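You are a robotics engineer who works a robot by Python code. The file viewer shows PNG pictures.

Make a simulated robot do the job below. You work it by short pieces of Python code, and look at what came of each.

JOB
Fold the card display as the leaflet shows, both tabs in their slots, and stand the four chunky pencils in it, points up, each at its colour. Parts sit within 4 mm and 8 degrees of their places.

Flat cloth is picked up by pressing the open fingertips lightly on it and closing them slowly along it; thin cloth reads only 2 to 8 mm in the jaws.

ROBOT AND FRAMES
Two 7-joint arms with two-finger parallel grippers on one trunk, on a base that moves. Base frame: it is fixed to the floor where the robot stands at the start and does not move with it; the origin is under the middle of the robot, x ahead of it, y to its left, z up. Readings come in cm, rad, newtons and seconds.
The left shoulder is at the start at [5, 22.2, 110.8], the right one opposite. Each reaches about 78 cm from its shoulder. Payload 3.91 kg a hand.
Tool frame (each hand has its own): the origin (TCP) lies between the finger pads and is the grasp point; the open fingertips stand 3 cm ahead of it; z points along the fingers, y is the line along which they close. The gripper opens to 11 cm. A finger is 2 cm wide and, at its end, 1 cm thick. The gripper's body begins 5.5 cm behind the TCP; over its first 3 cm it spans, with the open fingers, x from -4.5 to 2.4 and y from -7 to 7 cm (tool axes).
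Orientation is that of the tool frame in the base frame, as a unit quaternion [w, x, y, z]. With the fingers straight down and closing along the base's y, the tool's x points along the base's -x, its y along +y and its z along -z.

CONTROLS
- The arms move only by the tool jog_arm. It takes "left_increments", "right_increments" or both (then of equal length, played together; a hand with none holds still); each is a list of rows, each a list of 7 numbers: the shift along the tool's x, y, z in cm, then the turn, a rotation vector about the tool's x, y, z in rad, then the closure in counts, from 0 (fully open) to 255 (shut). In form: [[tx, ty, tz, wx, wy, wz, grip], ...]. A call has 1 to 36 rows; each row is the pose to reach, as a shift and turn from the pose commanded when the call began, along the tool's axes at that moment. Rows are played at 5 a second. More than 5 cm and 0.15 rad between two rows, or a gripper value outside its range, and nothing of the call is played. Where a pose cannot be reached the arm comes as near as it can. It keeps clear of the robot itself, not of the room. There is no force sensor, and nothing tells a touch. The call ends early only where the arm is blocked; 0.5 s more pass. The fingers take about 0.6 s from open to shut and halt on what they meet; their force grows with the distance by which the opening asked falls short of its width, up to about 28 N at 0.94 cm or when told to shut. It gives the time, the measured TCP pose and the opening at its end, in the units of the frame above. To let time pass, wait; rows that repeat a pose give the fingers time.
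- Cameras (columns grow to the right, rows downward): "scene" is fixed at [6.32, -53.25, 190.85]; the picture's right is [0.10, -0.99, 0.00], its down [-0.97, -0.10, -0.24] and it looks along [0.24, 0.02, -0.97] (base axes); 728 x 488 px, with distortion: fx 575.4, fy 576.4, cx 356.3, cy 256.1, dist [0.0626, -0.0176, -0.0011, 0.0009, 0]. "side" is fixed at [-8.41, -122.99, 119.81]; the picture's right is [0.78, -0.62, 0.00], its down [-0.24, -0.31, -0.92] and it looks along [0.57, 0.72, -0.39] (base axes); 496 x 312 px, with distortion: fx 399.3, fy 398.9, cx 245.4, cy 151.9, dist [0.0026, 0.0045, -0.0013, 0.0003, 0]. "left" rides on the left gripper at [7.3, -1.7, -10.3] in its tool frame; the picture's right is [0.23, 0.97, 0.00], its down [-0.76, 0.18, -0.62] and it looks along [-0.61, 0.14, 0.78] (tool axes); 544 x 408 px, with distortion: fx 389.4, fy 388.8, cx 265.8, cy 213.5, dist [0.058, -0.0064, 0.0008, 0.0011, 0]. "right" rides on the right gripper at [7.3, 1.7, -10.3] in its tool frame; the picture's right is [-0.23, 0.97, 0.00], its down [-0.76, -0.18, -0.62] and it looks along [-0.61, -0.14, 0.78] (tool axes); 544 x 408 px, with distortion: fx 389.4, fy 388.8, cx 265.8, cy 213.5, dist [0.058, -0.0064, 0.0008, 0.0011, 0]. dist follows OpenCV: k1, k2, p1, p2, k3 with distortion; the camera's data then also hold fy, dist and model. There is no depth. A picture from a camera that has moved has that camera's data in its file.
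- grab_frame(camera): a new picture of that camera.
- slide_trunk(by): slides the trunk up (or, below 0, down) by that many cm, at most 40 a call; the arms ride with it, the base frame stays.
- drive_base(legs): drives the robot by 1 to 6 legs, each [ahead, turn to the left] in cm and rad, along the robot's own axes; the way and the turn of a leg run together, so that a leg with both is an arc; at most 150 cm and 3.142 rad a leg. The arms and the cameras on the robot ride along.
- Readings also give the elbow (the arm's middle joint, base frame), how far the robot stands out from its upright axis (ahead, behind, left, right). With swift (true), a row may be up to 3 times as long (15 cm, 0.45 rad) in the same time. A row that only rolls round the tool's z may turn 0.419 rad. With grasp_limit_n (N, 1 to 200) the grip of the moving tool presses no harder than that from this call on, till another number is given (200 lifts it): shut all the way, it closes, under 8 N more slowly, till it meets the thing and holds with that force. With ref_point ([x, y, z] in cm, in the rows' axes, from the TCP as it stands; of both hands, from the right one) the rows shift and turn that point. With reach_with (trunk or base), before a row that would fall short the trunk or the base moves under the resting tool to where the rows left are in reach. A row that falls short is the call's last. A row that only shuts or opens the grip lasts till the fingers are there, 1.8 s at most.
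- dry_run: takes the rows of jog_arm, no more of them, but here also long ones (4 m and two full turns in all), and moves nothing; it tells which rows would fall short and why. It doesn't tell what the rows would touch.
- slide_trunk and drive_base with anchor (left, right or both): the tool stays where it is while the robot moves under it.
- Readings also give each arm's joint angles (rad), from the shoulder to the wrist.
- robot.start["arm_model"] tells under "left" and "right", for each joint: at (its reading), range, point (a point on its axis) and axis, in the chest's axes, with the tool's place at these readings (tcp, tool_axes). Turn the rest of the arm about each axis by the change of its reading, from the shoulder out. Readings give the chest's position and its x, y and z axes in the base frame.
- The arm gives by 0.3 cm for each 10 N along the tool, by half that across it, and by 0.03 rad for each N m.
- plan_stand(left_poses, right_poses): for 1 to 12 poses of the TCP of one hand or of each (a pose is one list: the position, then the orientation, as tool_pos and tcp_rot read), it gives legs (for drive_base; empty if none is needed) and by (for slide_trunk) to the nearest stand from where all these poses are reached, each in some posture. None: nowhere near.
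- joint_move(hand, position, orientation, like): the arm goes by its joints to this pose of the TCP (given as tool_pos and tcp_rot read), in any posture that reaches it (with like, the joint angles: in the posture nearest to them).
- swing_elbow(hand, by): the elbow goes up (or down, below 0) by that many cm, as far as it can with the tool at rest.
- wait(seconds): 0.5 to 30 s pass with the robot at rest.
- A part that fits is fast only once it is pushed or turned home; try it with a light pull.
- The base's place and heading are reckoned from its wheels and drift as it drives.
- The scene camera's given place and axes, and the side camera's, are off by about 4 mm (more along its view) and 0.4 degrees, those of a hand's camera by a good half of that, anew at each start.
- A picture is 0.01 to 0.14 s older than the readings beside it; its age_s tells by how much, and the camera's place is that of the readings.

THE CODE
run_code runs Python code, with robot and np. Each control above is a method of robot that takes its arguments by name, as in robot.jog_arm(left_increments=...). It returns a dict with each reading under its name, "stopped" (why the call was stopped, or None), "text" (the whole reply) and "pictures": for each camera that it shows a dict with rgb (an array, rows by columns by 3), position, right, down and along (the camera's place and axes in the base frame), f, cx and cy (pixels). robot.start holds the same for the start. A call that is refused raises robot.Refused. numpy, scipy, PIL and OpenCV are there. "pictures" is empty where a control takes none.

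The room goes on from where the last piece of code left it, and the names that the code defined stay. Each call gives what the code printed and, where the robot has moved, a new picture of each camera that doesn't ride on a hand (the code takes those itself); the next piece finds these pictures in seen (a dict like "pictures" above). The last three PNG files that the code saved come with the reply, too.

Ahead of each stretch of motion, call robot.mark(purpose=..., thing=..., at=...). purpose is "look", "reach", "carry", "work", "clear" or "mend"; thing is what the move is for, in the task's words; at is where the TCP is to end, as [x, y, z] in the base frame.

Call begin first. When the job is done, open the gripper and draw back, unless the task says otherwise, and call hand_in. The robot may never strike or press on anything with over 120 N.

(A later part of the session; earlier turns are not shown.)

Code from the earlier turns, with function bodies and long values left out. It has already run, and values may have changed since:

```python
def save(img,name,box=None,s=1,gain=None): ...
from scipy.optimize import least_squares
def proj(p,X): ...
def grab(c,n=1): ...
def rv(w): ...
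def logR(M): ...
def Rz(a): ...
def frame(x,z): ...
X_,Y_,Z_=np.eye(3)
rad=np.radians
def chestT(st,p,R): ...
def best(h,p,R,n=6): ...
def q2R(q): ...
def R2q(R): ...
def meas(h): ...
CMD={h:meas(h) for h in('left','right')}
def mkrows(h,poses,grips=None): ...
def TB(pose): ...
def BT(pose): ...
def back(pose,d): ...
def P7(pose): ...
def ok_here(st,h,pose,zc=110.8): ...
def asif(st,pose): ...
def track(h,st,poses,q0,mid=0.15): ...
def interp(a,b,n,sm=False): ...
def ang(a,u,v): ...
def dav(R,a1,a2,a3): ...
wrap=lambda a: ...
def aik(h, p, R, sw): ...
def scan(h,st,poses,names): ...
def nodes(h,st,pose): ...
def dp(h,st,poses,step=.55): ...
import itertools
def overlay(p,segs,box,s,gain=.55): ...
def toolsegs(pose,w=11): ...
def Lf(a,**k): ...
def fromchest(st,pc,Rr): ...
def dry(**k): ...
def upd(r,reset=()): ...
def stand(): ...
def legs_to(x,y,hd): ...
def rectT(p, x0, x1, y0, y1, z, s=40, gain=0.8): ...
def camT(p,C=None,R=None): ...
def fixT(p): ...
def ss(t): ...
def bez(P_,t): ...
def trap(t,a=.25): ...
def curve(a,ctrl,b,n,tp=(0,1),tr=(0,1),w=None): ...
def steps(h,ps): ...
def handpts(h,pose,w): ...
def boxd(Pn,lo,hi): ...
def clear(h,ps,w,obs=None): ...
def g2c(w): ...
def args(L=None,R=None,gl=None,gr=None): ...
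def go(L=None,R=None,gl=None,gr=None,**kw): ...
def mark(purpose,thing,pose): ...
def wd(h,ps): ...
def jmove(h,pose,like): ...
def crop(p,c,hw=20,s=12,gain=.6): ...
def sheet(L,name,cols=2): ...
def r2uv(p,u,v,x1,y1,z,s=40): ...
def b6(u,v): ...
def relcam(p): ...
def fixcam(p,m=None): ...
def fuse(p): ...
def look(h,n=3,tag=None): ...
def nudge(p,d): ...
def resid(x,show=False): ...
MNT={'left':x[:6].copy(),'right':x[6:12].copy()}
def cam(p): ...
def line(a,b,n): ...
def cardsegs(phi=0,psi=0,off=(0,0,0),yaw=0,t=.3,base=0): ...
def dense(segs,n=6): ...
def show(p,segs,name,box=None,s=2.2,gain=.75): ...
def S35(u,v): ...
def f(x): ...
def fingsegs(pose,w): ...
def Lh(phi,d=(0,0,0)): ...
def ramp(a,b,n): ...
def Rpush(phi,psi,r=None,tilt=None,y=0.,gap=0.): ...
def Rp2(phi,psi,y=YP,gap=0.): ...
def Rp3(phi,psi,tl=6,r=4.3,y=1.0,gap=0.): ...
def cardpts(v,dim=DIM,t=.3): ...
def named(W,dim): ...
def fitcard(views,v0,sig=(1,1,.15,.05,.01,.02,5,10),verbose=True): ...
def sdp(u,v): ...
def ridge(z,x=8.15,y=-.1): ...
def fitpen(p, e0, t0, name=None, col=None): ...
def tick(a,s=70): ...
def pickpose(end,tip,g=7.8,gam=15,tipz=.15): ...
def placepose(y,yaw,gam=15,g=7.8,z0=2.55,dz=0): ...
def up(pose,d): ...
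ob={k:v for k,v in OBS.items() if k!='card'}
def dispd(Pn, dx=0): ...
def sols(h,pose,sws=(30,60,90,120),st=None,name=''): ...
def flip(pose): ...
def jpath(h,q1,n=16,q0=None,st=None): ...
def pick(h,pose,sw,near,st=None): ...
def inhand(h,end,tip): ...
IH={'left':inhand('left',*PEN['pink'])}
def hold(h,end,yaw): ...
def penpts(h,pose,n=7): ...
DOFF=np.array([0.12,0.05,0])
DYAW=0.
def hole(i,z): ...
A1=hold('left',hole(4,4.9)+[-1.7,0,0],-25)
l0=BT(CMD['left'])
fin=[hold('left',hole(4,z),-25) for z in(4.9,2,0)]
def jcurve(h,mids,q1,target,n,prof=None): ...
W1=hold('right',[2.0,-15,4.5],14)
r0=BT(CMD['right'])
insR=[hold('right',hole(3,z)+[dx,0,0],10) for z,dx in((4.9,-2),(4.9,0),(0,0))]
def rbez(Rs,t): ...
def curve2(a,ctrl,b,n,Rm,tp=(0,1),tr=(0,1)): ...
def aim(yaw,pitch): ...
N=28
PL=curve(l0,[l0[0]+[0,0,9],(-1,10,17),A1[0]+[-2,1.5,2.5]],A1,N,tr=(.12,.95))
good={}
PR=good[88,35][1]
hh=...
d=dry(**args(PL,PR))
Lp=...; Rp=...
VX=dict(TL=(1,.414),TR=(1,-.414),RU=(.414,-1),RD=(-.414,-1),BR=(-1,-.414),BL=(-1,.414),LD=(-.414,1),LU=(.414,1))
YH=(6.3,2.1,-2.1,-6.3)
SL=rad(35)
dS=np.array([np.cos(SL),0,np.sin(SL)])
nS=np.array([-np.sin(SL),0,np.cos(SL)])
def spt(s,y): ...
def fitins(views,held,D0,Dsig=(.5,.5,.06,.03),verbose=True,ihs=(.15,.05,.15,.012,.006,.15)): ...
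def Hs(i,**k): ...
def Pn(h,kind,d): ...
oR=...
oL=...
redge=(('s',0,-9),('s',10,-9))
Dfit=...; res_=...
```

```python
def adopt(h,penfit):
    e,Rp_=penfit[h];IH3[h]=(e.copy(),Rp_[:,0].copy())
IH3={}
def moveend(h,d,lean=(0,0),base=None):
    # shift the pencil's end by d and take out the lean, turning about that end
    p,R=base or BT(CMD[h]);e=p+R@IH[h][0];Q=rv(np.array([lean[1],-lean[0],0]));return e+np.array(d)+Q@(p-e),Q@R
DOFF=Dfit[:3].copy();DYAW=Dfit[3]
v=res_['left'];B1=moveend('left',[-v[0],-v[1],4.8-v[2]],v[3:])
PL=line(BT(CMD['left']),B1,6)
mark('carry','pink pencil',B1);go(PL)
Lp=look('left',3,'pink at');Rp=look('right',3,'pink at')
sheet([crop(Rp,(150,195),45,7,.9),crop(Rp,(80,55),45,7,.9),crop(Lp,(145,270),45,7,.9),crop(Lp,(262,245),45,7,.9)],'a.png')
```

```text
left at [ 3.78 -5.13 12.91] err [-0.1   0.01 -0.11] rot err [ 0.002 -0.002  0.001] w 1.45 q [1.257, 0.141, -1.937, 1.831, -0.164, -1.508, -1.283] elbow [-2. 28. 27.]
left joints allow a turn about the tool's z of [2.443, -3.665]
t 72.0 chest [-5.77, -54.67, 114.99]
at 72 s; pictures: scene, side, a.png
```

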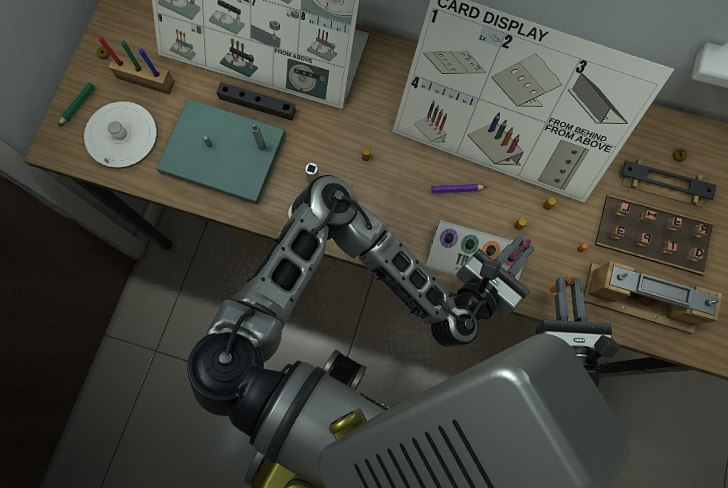

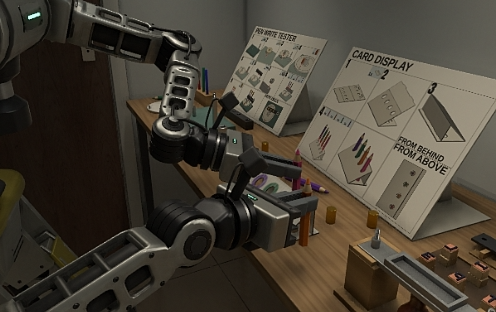

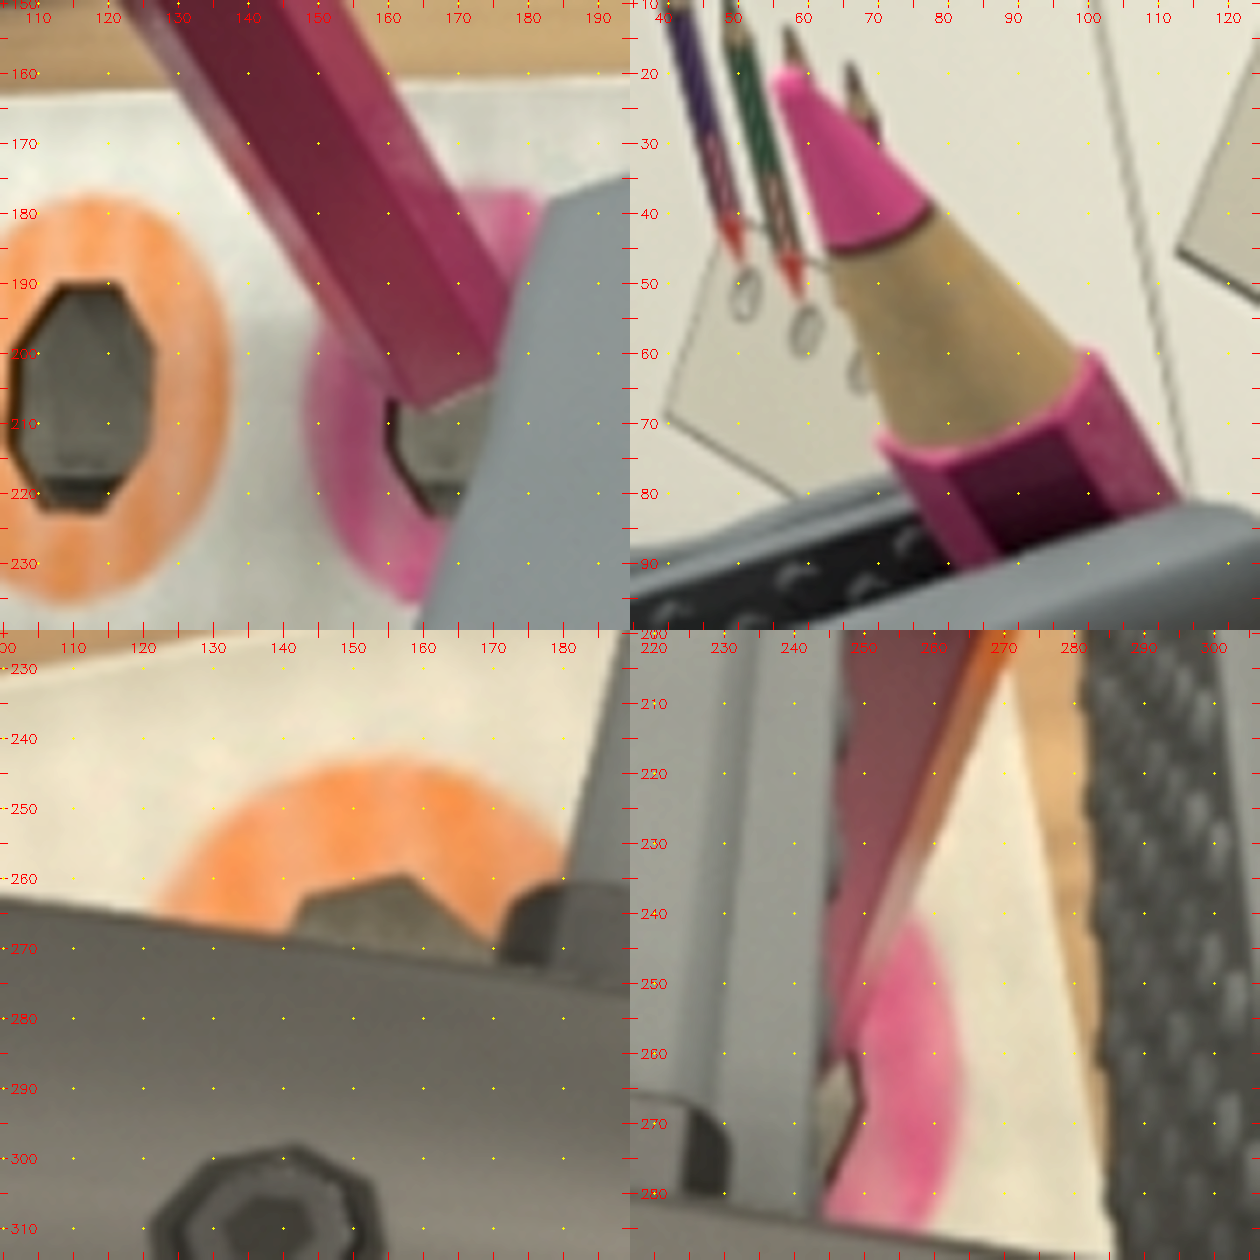

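```python
keepR={k:v for k,v in oR.items() if k[0]=='right'};keepL={k:v for k,v in oL.items() if k[0]=='left'}
oR={**Hs(3,TL=(113.3,190),TR=(121.3,189.8),RU=(126.8,199.3),RD=(126.2,212.5),BR=(119.3,222.7),BL=(110.3,222.7),LD=(105.3,212.5),LU=(106,199.5)),**Hs(4,LD=(159.5,213),BL=(166,223.5)),
 **Pn('left','b',{-1:(164.7,208.2),-2:(156,203.3)}),**Pn('left','t',{-2:(70,71.8),-1:(78.5,75.8),0:(96,68.8),1:(100.8,59.3)}),('left','tip'):(57.3,20),**keepR}
oL={**Hs(3,TL=(143,262.3),TR=(157.3,259.3)),**Hs(4,RD=(250.3,268.5)),**keepL}
res_,Dfit,penfit,nd,mt=fitins([(Rp,oR,[((('left','b',-1),('left','t',-1)),(127.5,150)),((('left','b',1),('left','t',1)),(153.3,150))]),(Lp,oL,[(redge,(272.3,215)),(redge,(282,275))])],{'left':4,'right':3},Dfit,(.1,.1,.04,.003))
```

```text
right rms 0.47 [(('right', 't', 0), [0.5, 1.2])] [ 0.2 -0.3]
left rms 0.45 [(('left', 't', -2), [0.6, -1.2])] [-0.  -0.6]
D [ 0.346  0.08  -0.035  0.004] dims [ 1.14  0.84  0.78  9.29 11.35]
left end - hole foot [0.054 0.039 4.87 ] lean [ 0.002 -0.   ] sd [0.033 0.026 0.041 0.005 0.004] nudge [ 0.006  0.072  0.09   0.001 -0.002  0.001] inhand [ 0.135 -0.003 -0.06   0.004  0.001 -0.   ]
right end - hole foot [ -4.076 -13.083   4.483] lean [-0.004  0.001] sd [0.138 0.085 0.083 0.012 0.007] nudge [-0.003 -0.076 -0.007 -0.003  0.001 -0.002] inhand [-0.04  -0.003  0.042  0.006  0.    -0.057]
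{'left': array([ 0.004, -0.008, -0.003,  0.001,  0.   ,  0.   ]), 'right': array([ 0.001,  0.013, -0.026, -0.001, -0.001, -0.001])}
at 72 s; pictures: none, as the robot has not moved
```

```python
v=res_['left'];B2=moveend('left',[-v[0]*.9,-v[1],0]);dz=-(v[2]-.1)
PL=[up(B2,dz*t) for t in(.01,.05,.12,.22,.34,.47,.6,.72,.82,.9,.96,1.)]
mark('carry','pink pencil',PL[-1]);go(PL)
Lp=look('left',3,'pink in');Rp=look('right',3,'pink in');sdn=grab('side',3)
save(Rp['rgb'],'a.png',None,2.2,.8);save(Lp['rgb'],'b.png',None,2.2,.8);save(sdn['rgb'],'c.png',(255,160,335,260),10,.7)
```

```text
left at [ 3.91 -5.19  8.45] err [ 0.07 -0.01  0.2 ] rot err [ 0.004 -0.004  0.002] w 1.45 q [1.168, 0.113, -1.997, 1.71, -0.257, -1.459, -1.216] elbow [-4. 27. 25.]
left joints allow a turn about the tool's z of [2.443, -3.84]
t 74.5 chest [-5.78, -54.64, 115.01]
at 75 s; pictures: scene, side, a.png, b.png, c.png
```

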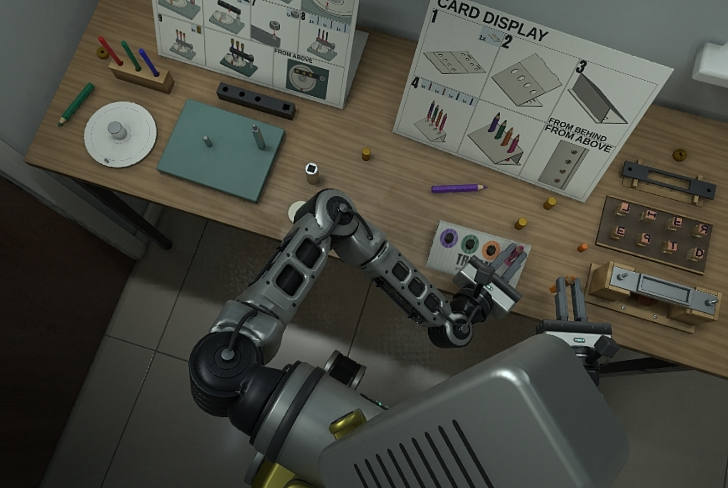

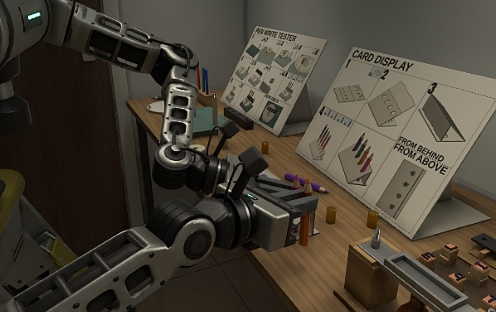

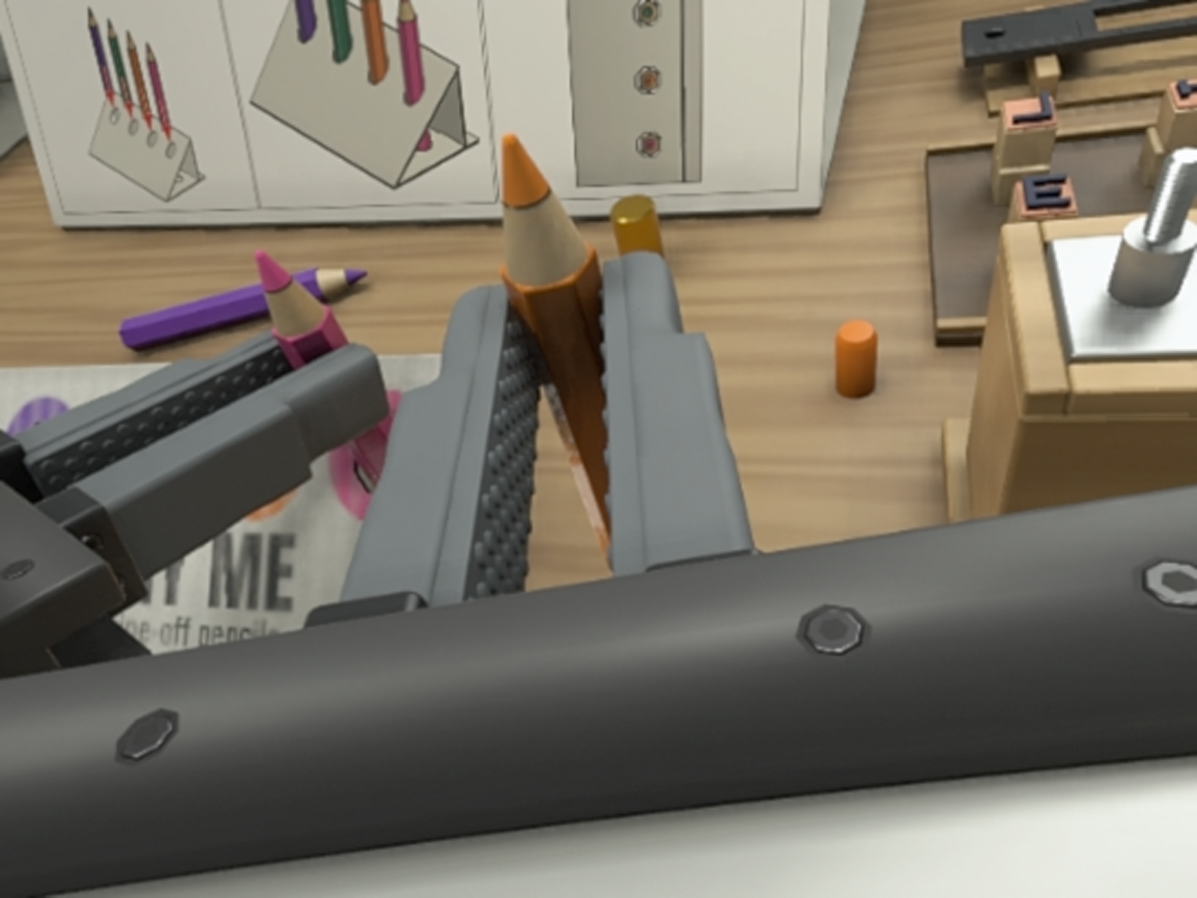

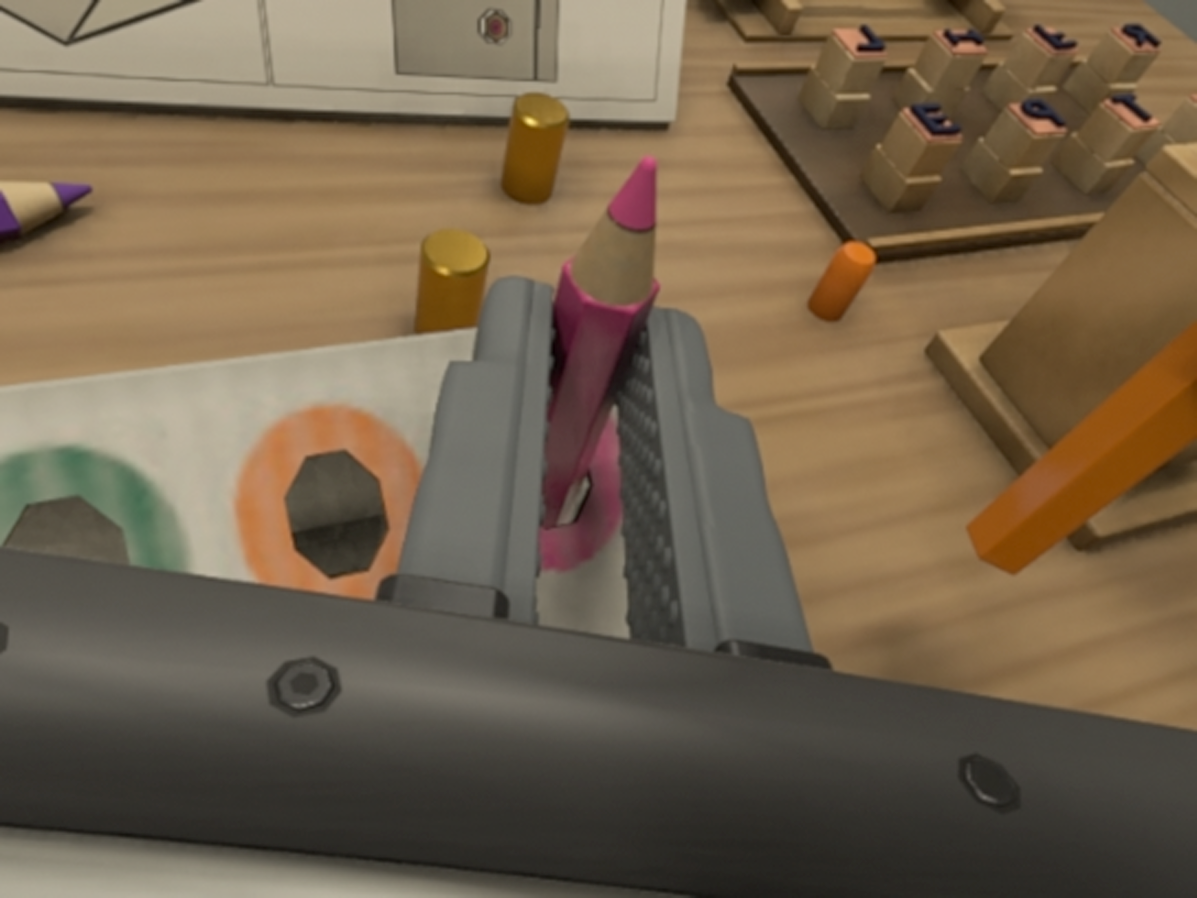

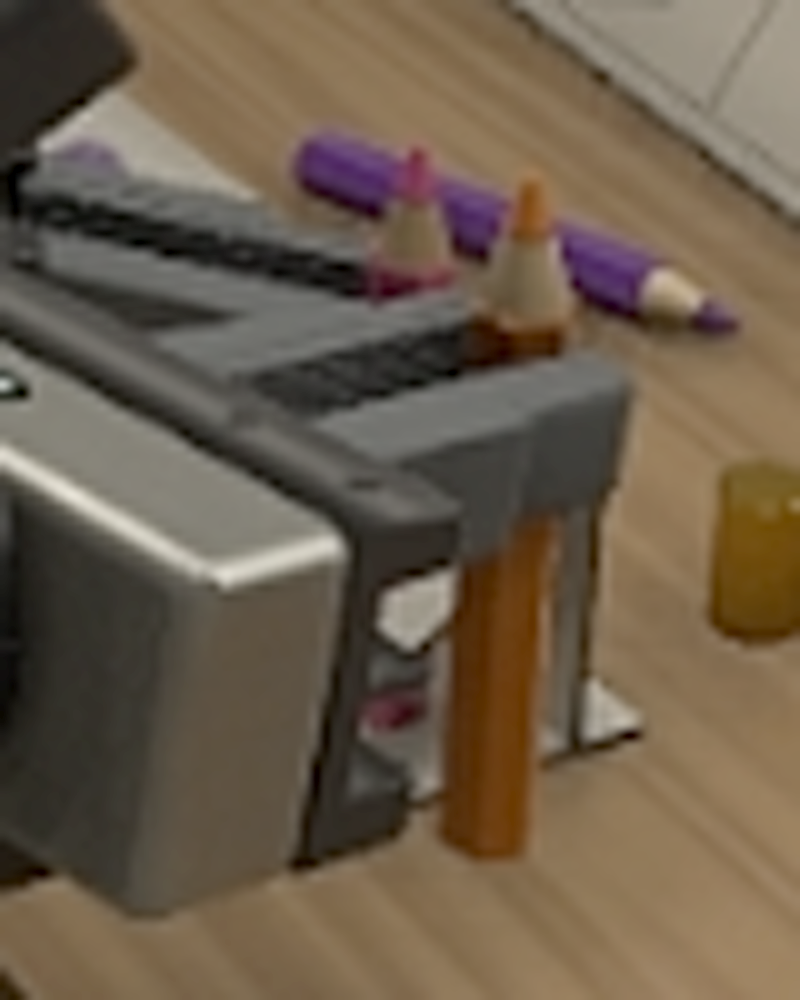

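```python
sheet([crop(Rp,(138,140),35,9,.9),crop(Lp,(152,232),35,9,.9),crop(Lp,(258,230),35,9,.9),crop(Lp,(35,230),35,9,.9)],'a.png')
sheet([crop(Lp,(282,105),45,7,.9),crop(Lp,(470,225),45,7,.9),crop(sdn,(296,229),15,21,.8),crop(Rp,(150,215),45,7,.9)],'b.png')
```

```text
at 75 s; pictures: a.png, b.png
```

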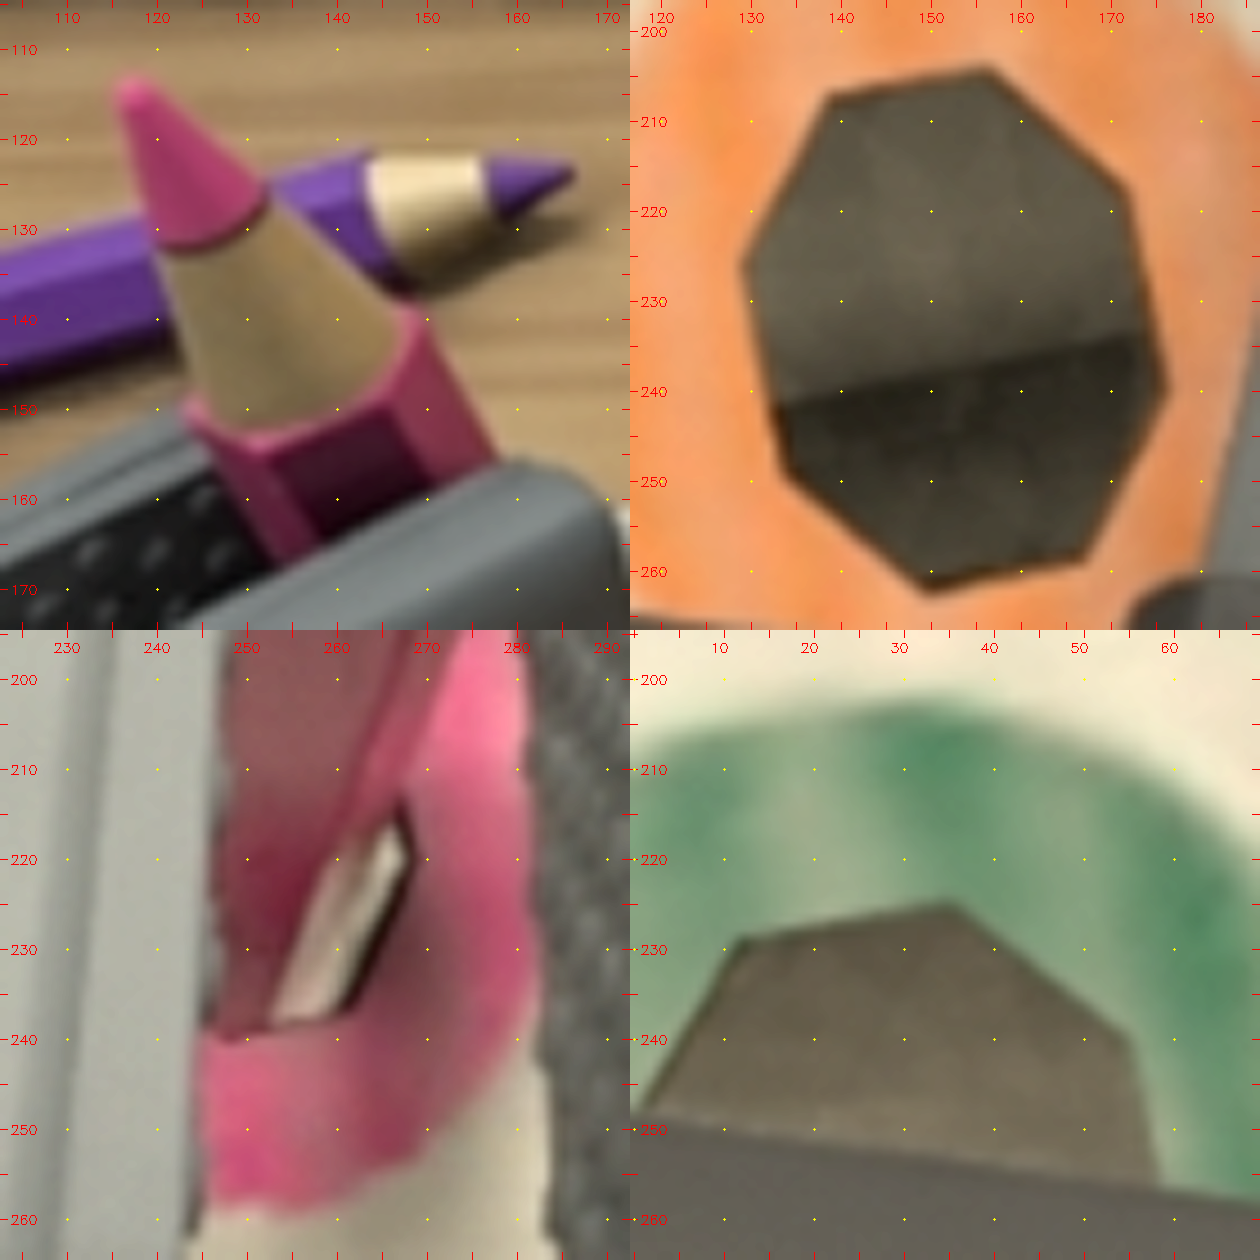

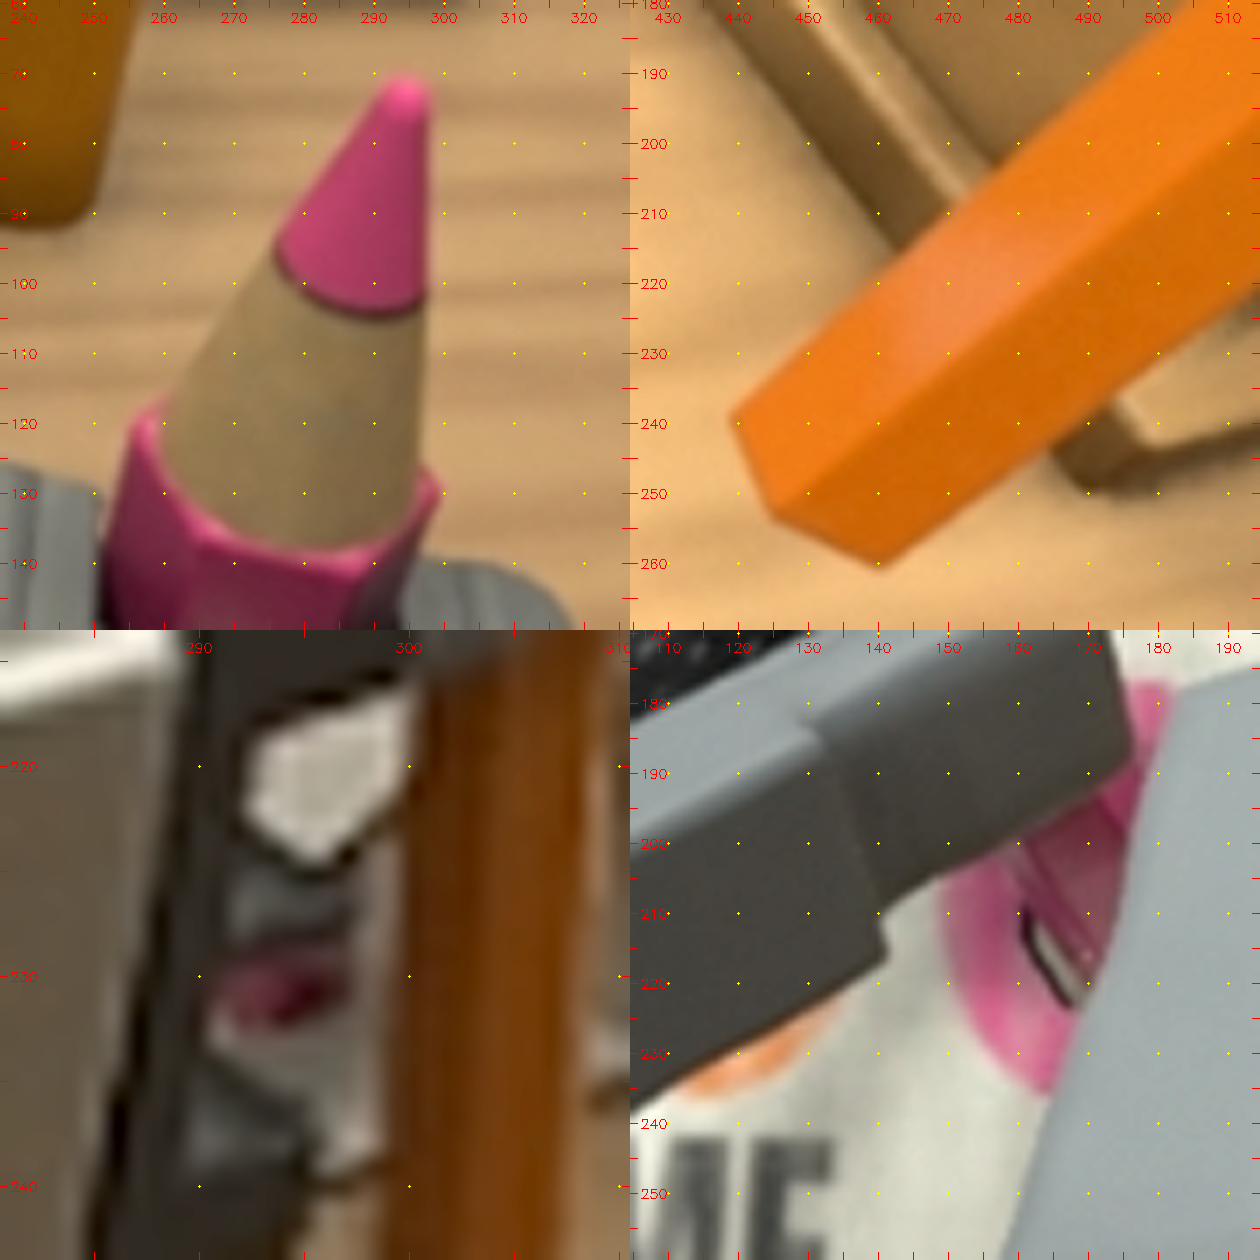

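```python
oR={**Hs(4,LD=(160.7,213.7),BL=(167.3,224)),**Pn('left','t',{-2:(122.8,150.5),-1:(130.5,154.8),0:(145.5,149),1:(149.2,138.8)}),('left','tip'):(117.2,114.3),**keepR}
oL={**Hs(3,TL=(138.5,206.8),TR=(156.7,203.5),RU=(172,217),RD=(176.5,240),BR=(167.2,259),BL=(149.7,263),LD=(133.3,249.3),LU=(128.8,226)),**Hs(2,TL=(11.3,228.8),TR=(35,224.3),RU=(55.3,240)),**Hs(4,RD=(268.8,220.5),BR=(261.2,237.3),BL=(247.5,240.5)),
 **{k:v for k,v in keepL.items() if k[1]!='b'},**Pn('right','b',{2:(438.7,238.8),3:(444.7,253.5),4:(460.5,261)})}
def fixin(h):
    e,Rp_=penfit[h];return e,Rp_[:,0]
res2,D2,pf2,nd,mt=fitins([(Rp,oR,[]),(Lp,oL,[])],{'left':4,'right':3},Dfit,(.1,.1,.04,.003))
```

```text
right rms 0.51 [] []
left rms 0.35 [(('left', 't', 3), [-1.1, 0.1]), (('left', 't', -2), [0.5, -1.3])] []
D [ 0.325  0.068 -0.052  0.005] dims [ 1.14  0.84  0.78  9.36 11.4 ]
left end - hole foot [-0.018 -0.005  0.122] lean [0.004 0.001] sd [0.089 0.068 0.061 0.009 0.007] nudge [ 0.031  0.059  0.11   0.002 -0.001 -0.003] inhand [ 0.123 -0.003 -0.105  0.003 -0.002 -0.003]
right end - hole foot [ -4.152 -13.069   4.528] lean [-0.004  0.002] sd [0.046 0.057 0.059 0.008 0.007] nudge [-0.009 -0.046  0.008 -0.002  0.001  0.001] inhand [-0.029 -0.001 -0.046  0.004 -0.001 -0.046]
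{'left': array([ 0.009, -0.008,  0.022, -0.   ,  0.   ,  0.001]), 'right': array([ 0.003,  0.007, -0.002,  0.   , -0.   , -0.   ])}
at 75 s; pictures: none, as the robot has not moved
```

```python
l0=BT(CMD['left']);ap=np.array([np.cos(rad(-25)),np.sin(rad(-25)),0]);l1=up(l0,-.1);l2=up(l1,-2.4*ap+[0,0,.3])
VL=(np.array([-0.5,11.5,12.]),aim(-58,17));n2=12
PL=[up(l0,-.07),l1,l1,up(l1,-.35*ap),up(l1,-1.2*ap+[0,0,.1]),l2];tt=[(i+1)/n2 for i in range(n2)];w=logR(l2[1].T@VL[1])
PL+=[(bez([l2[0],l2[0]-3*ap+[0,0,1],VL[0]+[-1.5,-5,0],VL[0]],1-(1-t)**1.5),l2[1]@rv(w*trap(t))) for t in tt]
gl=[255,g2c(2.3),g2c(2.8),g2c(2.8),g2c(2.8),g2c(3)]+[g2c(3+3*ss(t*1.5)) for t in tt]
def pend(Pn_,i): 
    h_=hole(i,0);return (np.hypot(np.hypot(Pn_[:,0]-h_[0],Pn_[:,1]-h_[1]),np.maximum(0,Pn_[:,2]-11.5))-.78).min()
print(steps('left',PL),[float(round(pend(handpts('left',p,11*(1-g/255)),4),1)) for p,g in zip(PL,gl)],min(dispd(handpts('left',p,6),.33) for p in PL[6:]))
d=dry(**args(PL,None,gl));print(d)
e_,Rp_=penfit['right'];print(e_,Rp_[:,0],IH['right'])
A2=hold('right',hole(3,5.1)+[-2.2,0,0],8);q=camT(fixcam(dict(Lp,tool=TB(VL))));print('holes in left view',proj(q,[hole(i,4.4) for i in(1,2,3,4)]).round(0),proj(q,[penpts('right',A2)[-1]]))
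for sw in(40,55,70,85):
    q1=pick('right',A2,sw,[.5,.6,-1.2,2.1,-.6,-.8,-1.8]);JP=jpath('right',q1,20)
    print(sw,q1.round(2),'pen-disp',round(min(dispd(penpts('right',p),.33) for p in JP),1),'pen z',round(min(penpts('right',p)[0,2] for p in JP),1),'pen-pink',round(min(pend(penpts('right',p),4) for p in JP),1),'hand-pink',round(min(pend(handpts('right',p,1.5),4) for p in JP),1),'hand-disp',round(min(dispd(handpts('right',p,1.5),.33) for p in JP),1),{k:float(v) for k,v in clear('right',JP,1.5,ob).items() if v<6},
       'hh',round(min(np.linalg.norm(handpts('left',VL,6)[:,None]-handpts('right',p,1.5)[None],axis=2).min() for p in JP),1))
if d.startswith('every'):
    mark('clear','pink pencil',VL);go(PL,None,gl)
    Lp=look('left',3,'view');Rp=look('right',3,'pink done');save(Lp['rgb'],'a.png',None,2.2,.8);save(Rp['rgb'],'b.png',None,2.2,.8)
```

```text
(np.float64(1.93), np.float64(0.064)) [-0.7, 0.3, 0.6, 0.6, 0.7, 1.5, 2.5, 3.5, 4.8, 6.2, 7.7, 9.1, 10.4, 11.7, 12.8, 13.7, 14.3, 14.6] 2.9486889090465223
every row is in reach
[-7.704 -0.006  4.02 ] [ 0.984  0.    -0.179] (array([-7.68 ,  0.   ,  3.927]), array([ 0.985,  0.   , -0.174]))
holes in left view [[197. 160.]
 [241. 126.]
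 [276.  97.]
 [307.  73.]] [[ 387.675 -103.854]]
40 [ 0.26  0.54 -0.99  2.16 -0.61 -0.88 -2.03] pen-disp 1.8 pen z 5.1 pen-pink 1.5 hand-pink 2.3 hand-disp 7.0 {} hh 5.4
55 [ 0.5   0.64 -1.26  2.16 -0.63 -1.01 -1.79] pen-disp 1.8 pen z 5.1 pen-pink 1.6 hand-pink 2.3 hand-disp 7.0 {} hh 5.4
70 [ 0.79  0.68 -1.57  2.16 -0.62 -1.15 -1.58] pen-disp 1.8 pen z 5.1 pen-pink 1.5 hand-pink 2.3 hand-disp 7.0 {} hh 4.9
85 [ 1.07  0.64 -1.87  2.16 -0.57 -1.28 -1.37] pen-disp 1.8 pen z 5.1 pen-pink 1.5 hand-pink 2.3 hand-disp 7.0 {} hh 4.6
left at [-0.38 11.59 12.01] err [0.12 0.09 0.01] rot err [-0.002  0.002  0.005] w 6.02 q [1.321, 1.007, -2.152, 2.258, -0.826, -0.639, -1.152] elbow [-9. 52. 32.]
left joints allow a turn about the tool's z of [2.094, -6.283]
t 78.8 chest [-5.73, -54.76, 115.21]
at 79 s; pictures: scene, side, a.png, b.png
```

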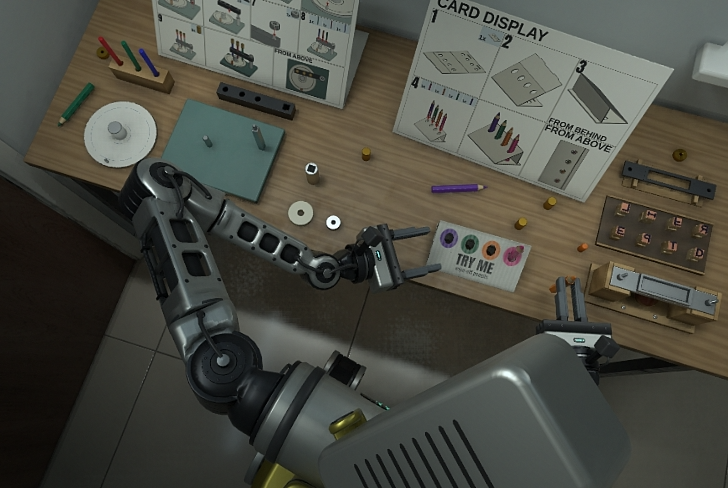

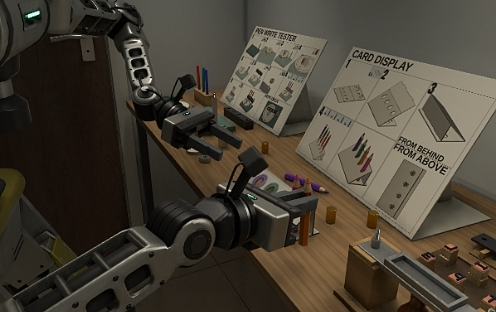

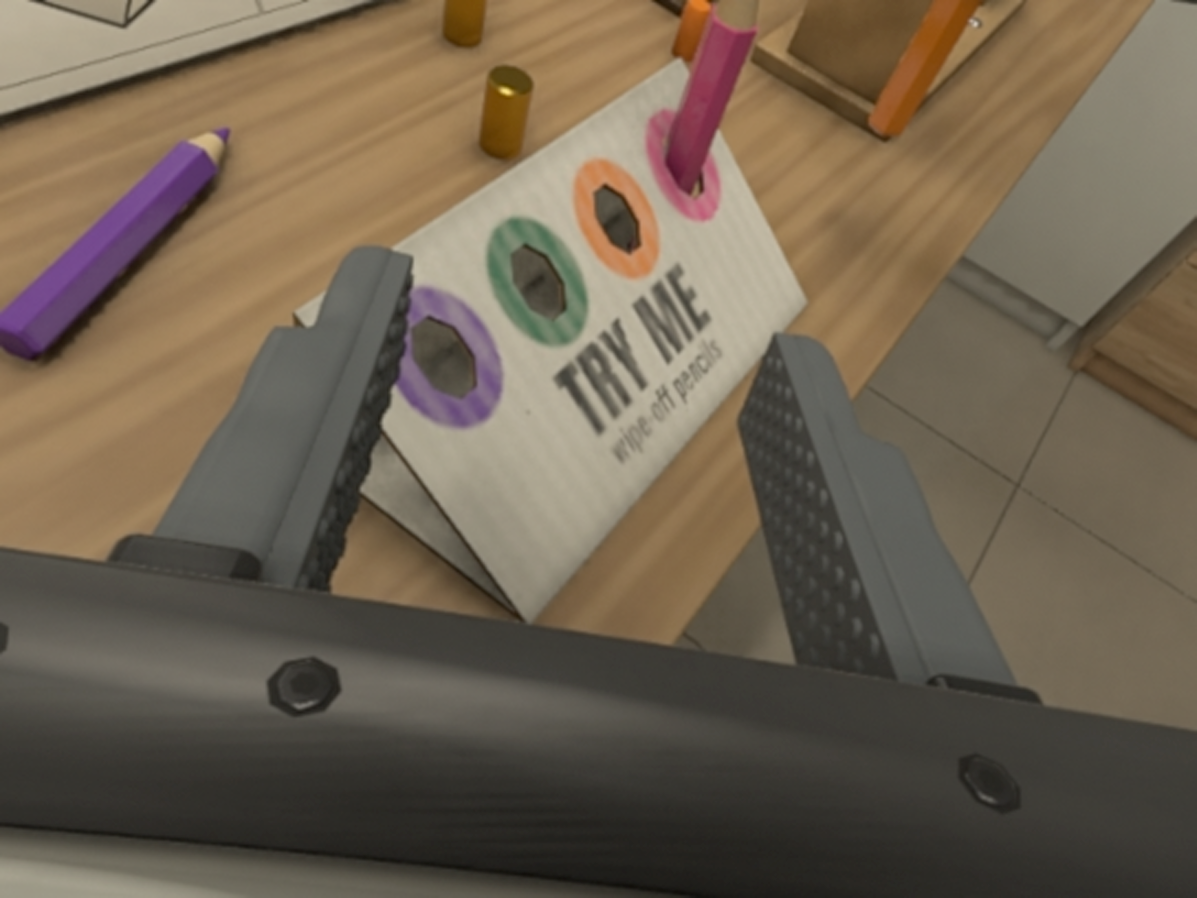

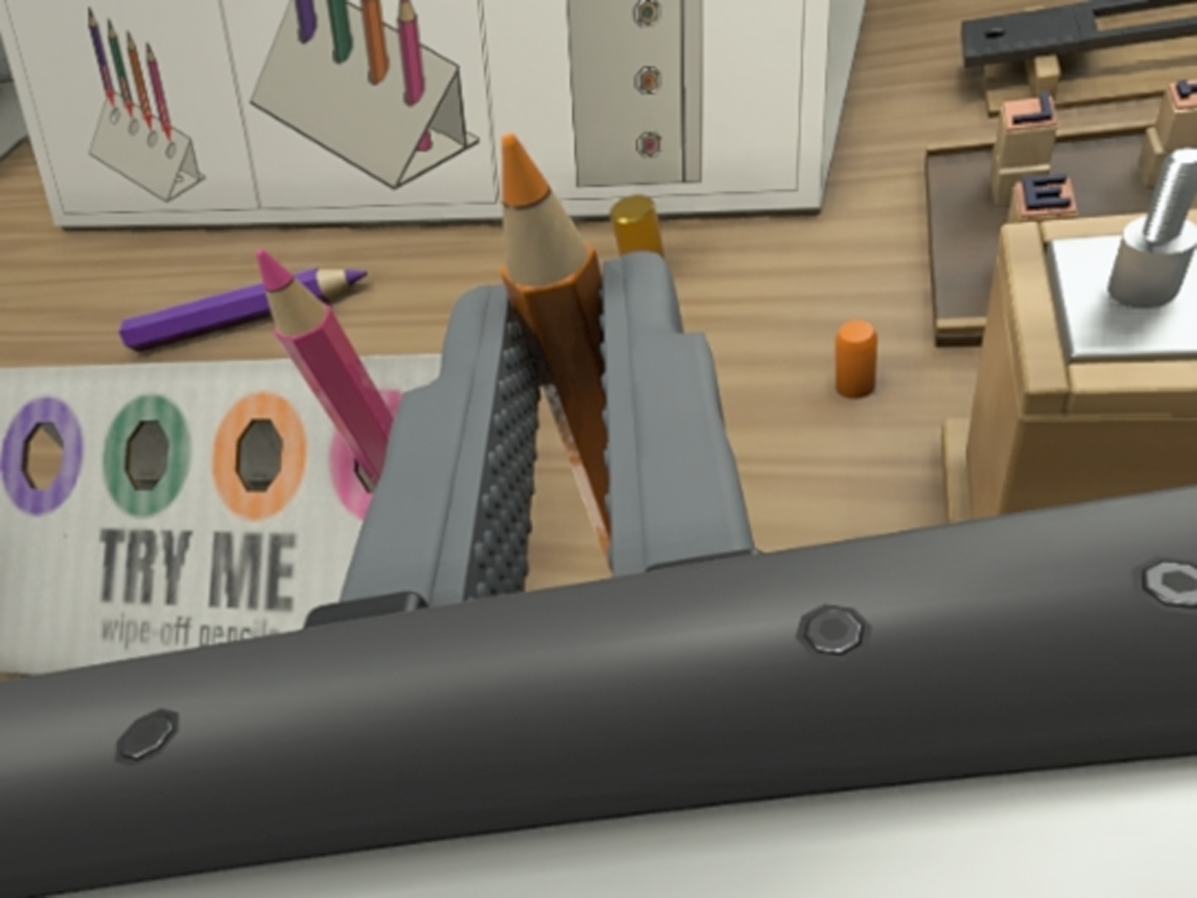

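```python
save(Rp['rgb'],'c.png',(250,0,330,90),11,1.0)
A2=hold('right',hole(3,5.15)+[-2.4,0,0],4)
q1=pick('right',A2,58,[.5,.6,-1.2,2.1,-.6,-.8,-1.8]);JP=jpath('right',q1,20)
print(q1,'pen-disp',round(min(dispd(penpts('right',p),.33) for p in JP),1),'pen-pink',round(min(pend(penpts('right',p),4) for p in JP),1),'hand-pink',round(min(pend(handpts('right',p,1.5),4) for p in JP),1),'hh',round(min(np.linalg.norm(handpts('left',VL,6)[:,None]-handpts('right',p,1.5)[None],axis=2).min() for p in JP),1))
print([tuple(penpts('right',p)[0].round(1).tolist()) for p in JP[::2]])
```

```text
[ 0.601  0.614 -1.394  2.15  -0.659 -1.172 -1.712] pen-disp 2.0 pen-pink 1.3 hand-pink 2.5 hh 4.7
[(3.0, -11.8, 6.6), (4.1, -6.3, 11.0), (4.7, -2.4, 15.2), (5.0, 0.0, 18.6), (5.4, 1.3, 20.7), (6.0, 1.7, 21.1), (6.7, 1.7, 19.8), (7.0, 1.3, 16.9), (6.6, 0.5, 12.6), (5.0, -0.9, 7.7)]
at 79 s; pictures: c.png
```

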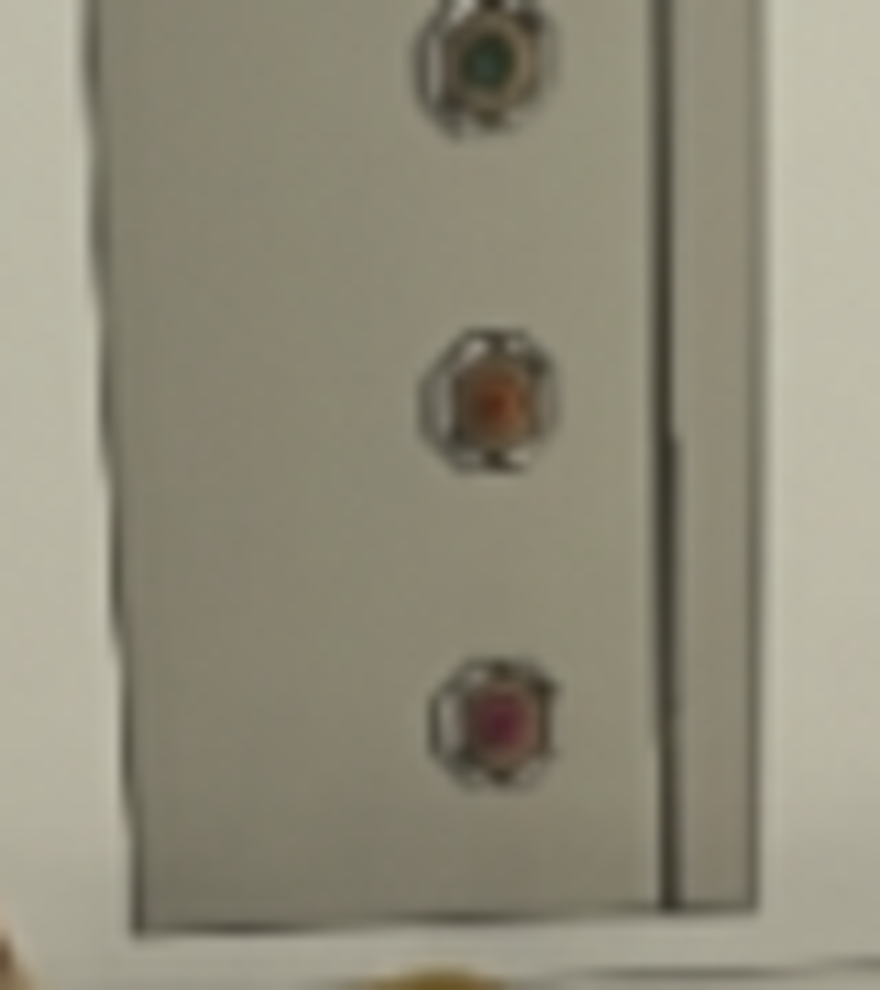

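```python
for dx,yw,sw in itertools.product((-2.5,-4.5),(4,),(15,25,35,50)):
    A_=hold('right',hole(3,5.15)+[dx,0,0],yw)
    try:q1=pick('right',A_,sw,[.5,.6,-1.2,2.1,-.6,-.8,-1.8])
    except: continue
    JP=jpath('right',q1,40)
    print(dx,yw,sw,q1.round(2),'pen-pink',round(min(pend(penpts('right',p),4) for p in JP),1),'zmax',round(max(penpts('right',p)[0,2] for p in JP),1),'pen-disp',round(min(dispd(penpts('right',p),.33) for p in JP),1))
r0=BT(CMD['right']);fin=[hold('right',hole(3,z),4) for z in(4.8,2,0)]
for name,PR in dict(direct=curve(r0,[(-3,-12,14),(-1.5,-4,14)],A2,16),up20=curve2(r0,[(-3,-12,14),(-1.5,-4,14)],A2,16,[aim(14,-35),aim(-5,-20)]),up30=curve2(r0,[(-3,-13,15),(-1.5,-4,15)],A2,18,[aim(22,-55),aim(-5,-20)])).items():
    print(name,steps('right',PR),dry(**args(None,PR+fin)))
```

```text
-2.5 4 15 [-0.03  0.29 -0.72  2.15 -0.63 -0.76 -2.36] pen-pink -0.2 zmax 15.6 pen-disp 2.0
-2.5 4 25 [ 0.09  0.39 -0.85  2.15 -0.67 -0.85 -2.19] pen-pink 1.0 zmax 16.7 pen-disp 2.0
-2.5 4 35 [ 0.22  0.49 -0.99  2.15 -0.69 -0.95 -2.03] pen-pink 1.2 zmax 18.0 pen-disp 2.0
-2.5 4 50 [ 0.46  0.59 -1.25  2.15 -0.68 -1.1  -1.82] pen-pink 1.2 zmax 20.0 pen-disp 2.0
-4.5 4 15 [-0.07  0.33 -0.75  2.21 -0.68 -0.78 -2.32] pen-pink 0.8 zmax 15.7 pen-disp 3.2
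-4.5 4 25 [ 0.05  0.43 -0.88  2.21 -0.72 -0.88 -2.15] pen-pink 1.6 zmax 16.9 pen-disp 3.2
-4.5 4 35 [ 0.19  0.52 -1.03  2.21 -0.73 -0.98 -2.  ] pen-pink 1.6 zmax 18.3 pen-disp 3.2
-4.5 4 50 [ 0.44  0.62 -1.29  2.21 -0.72 -1.14 -1.8 ] pen-pink 1.5 zmax 20.5 pen-disp 3.2
direct (np.float64(1.36), np.float64(0.015)) right hand would fall short: row 9, 10, 11, 12, 13, 14, 15, 16, 17, 18, 19 (row 9: the arm would meet the robot's body; short by 1.2 cm and 0.017 rad; another posture of the arm reaches the last pose; with reach_with the robot looks for a place from which the rows are in reach)
up20 (np.float64(1.36), np.float64(0.116)) right hand would fall short: row 10 (row 10: the arm would meet the robot's body; short by 0.5 cm and 0.017 rad; another posture of the arm reaches the last pose; with reach_with the robot looks for a place from which the rows are in reach)
up30 (np.float64(1.26), np.float64(0.138)) right hand would fall short: row 12 (row 12: the arm would meet the robot's body; short by 0.5 cm and 0.035 rad; another posture of the arm reaches the last pose; with reach_with the robot looks for a place from which the rows are in reach)
at 79 s; pictures: scene, side
```

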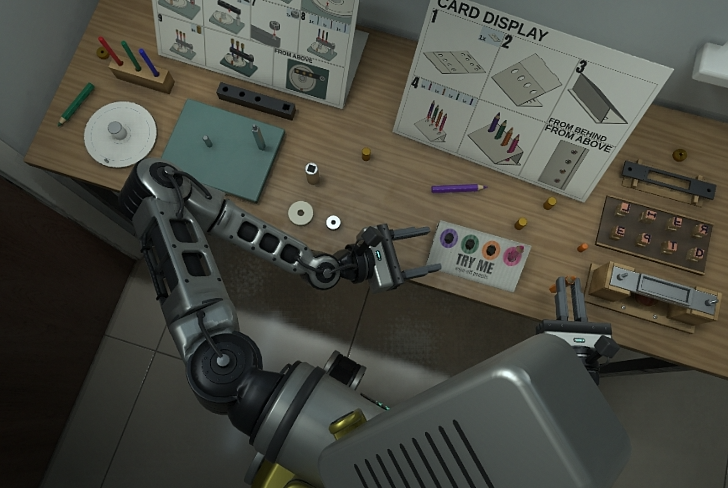

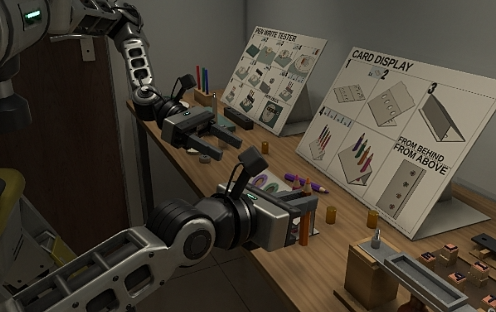

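```python
out={}
for c1,c2,a1,a2,tp in [((-1.5,-14,15),(-1,-4,15),(16,-45),(0,-15),(.15,1)),((-1.5,-14,16),(-1,-4,16),(20,-45),(10,-10),(.2,1)),((-1,-15,17),(-1,-4,17),(14,-40),(-5,-15),(.2,1)),((-1,-14,15),(-1,-5,15),(25,-40),(15,-10),(.15,1)),((-1,-14,15),(-1,-5,15),(30,-25),(25,-10),(.1,1))]:
    PR=curve2(r0,[c1,c2],A2,20,[aim(*a1),aim(*a2)],tp=tp)
    d=dry(**args(None,PR+fin));out[a1]=PR
    print(a1,steps('right',PR),'pen-pink',round(min(pend(penpts('right',p),4) for p in PR),1),'pen-disp',round(min(dispd(penpts('right',p),.33) for p in PR),1),'hand-pink',round(min(pend(handpts('right',p,1.5),4) for p in PR),1),{k:float(v) for k,v in clear('right',PR,1.5,ob).items() if v<5},d[:140])
```

```text
(16, -45) (np.float64(1.38), np.float64(0.105)) pen-pink 0.6 pen-disp 2.0 hand-pink 2.4 {'fixture': 4.35} right hand would fall short: row 14 (row 14: the arm would meet the robot's body; short by 1.3 cm and 0.07 rad; another posture of the arm r
(20, -45) (np.float64(1.47), np.float64(0.102)) pen-pink 1.1 pen-disp 2.0 hand-pink 2.5 {'fixture': 4.3} every row is in reach
(14, -40) (np.float64(1.54), np.float64(0.098)) pen-pink 0.9 pen-disp 2.0 hand-pink 2.5 {'fixture': 4.33} every row is in reach
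(25, -40) (np.float64(1.33), np.float64(0.095)) pen-pink 1.0 pen-disp 2.0 hand-pink 2.3 {'fixture': 4.33} right hand would fall short: row 15, 16, 17, 18, 19, 20, 21, 22, 23 (row 15: the arm would meet the robot's body; short by 0.6 cm and 0.035 
(30, -25) (np.float64(1.26), np.float64(0.077)) pen-pink 1.4 pen-disp 2.0 hand-pink 2.4 {'fixture': 4.37} right hand would fall short: row 16, 17, 18, 19, 20, 21, 22, 23 (row 16: the arm would meet the robot's body; short by 1.0 cm and 0.07 rad;
at 79 s; pictures: scene, side
```

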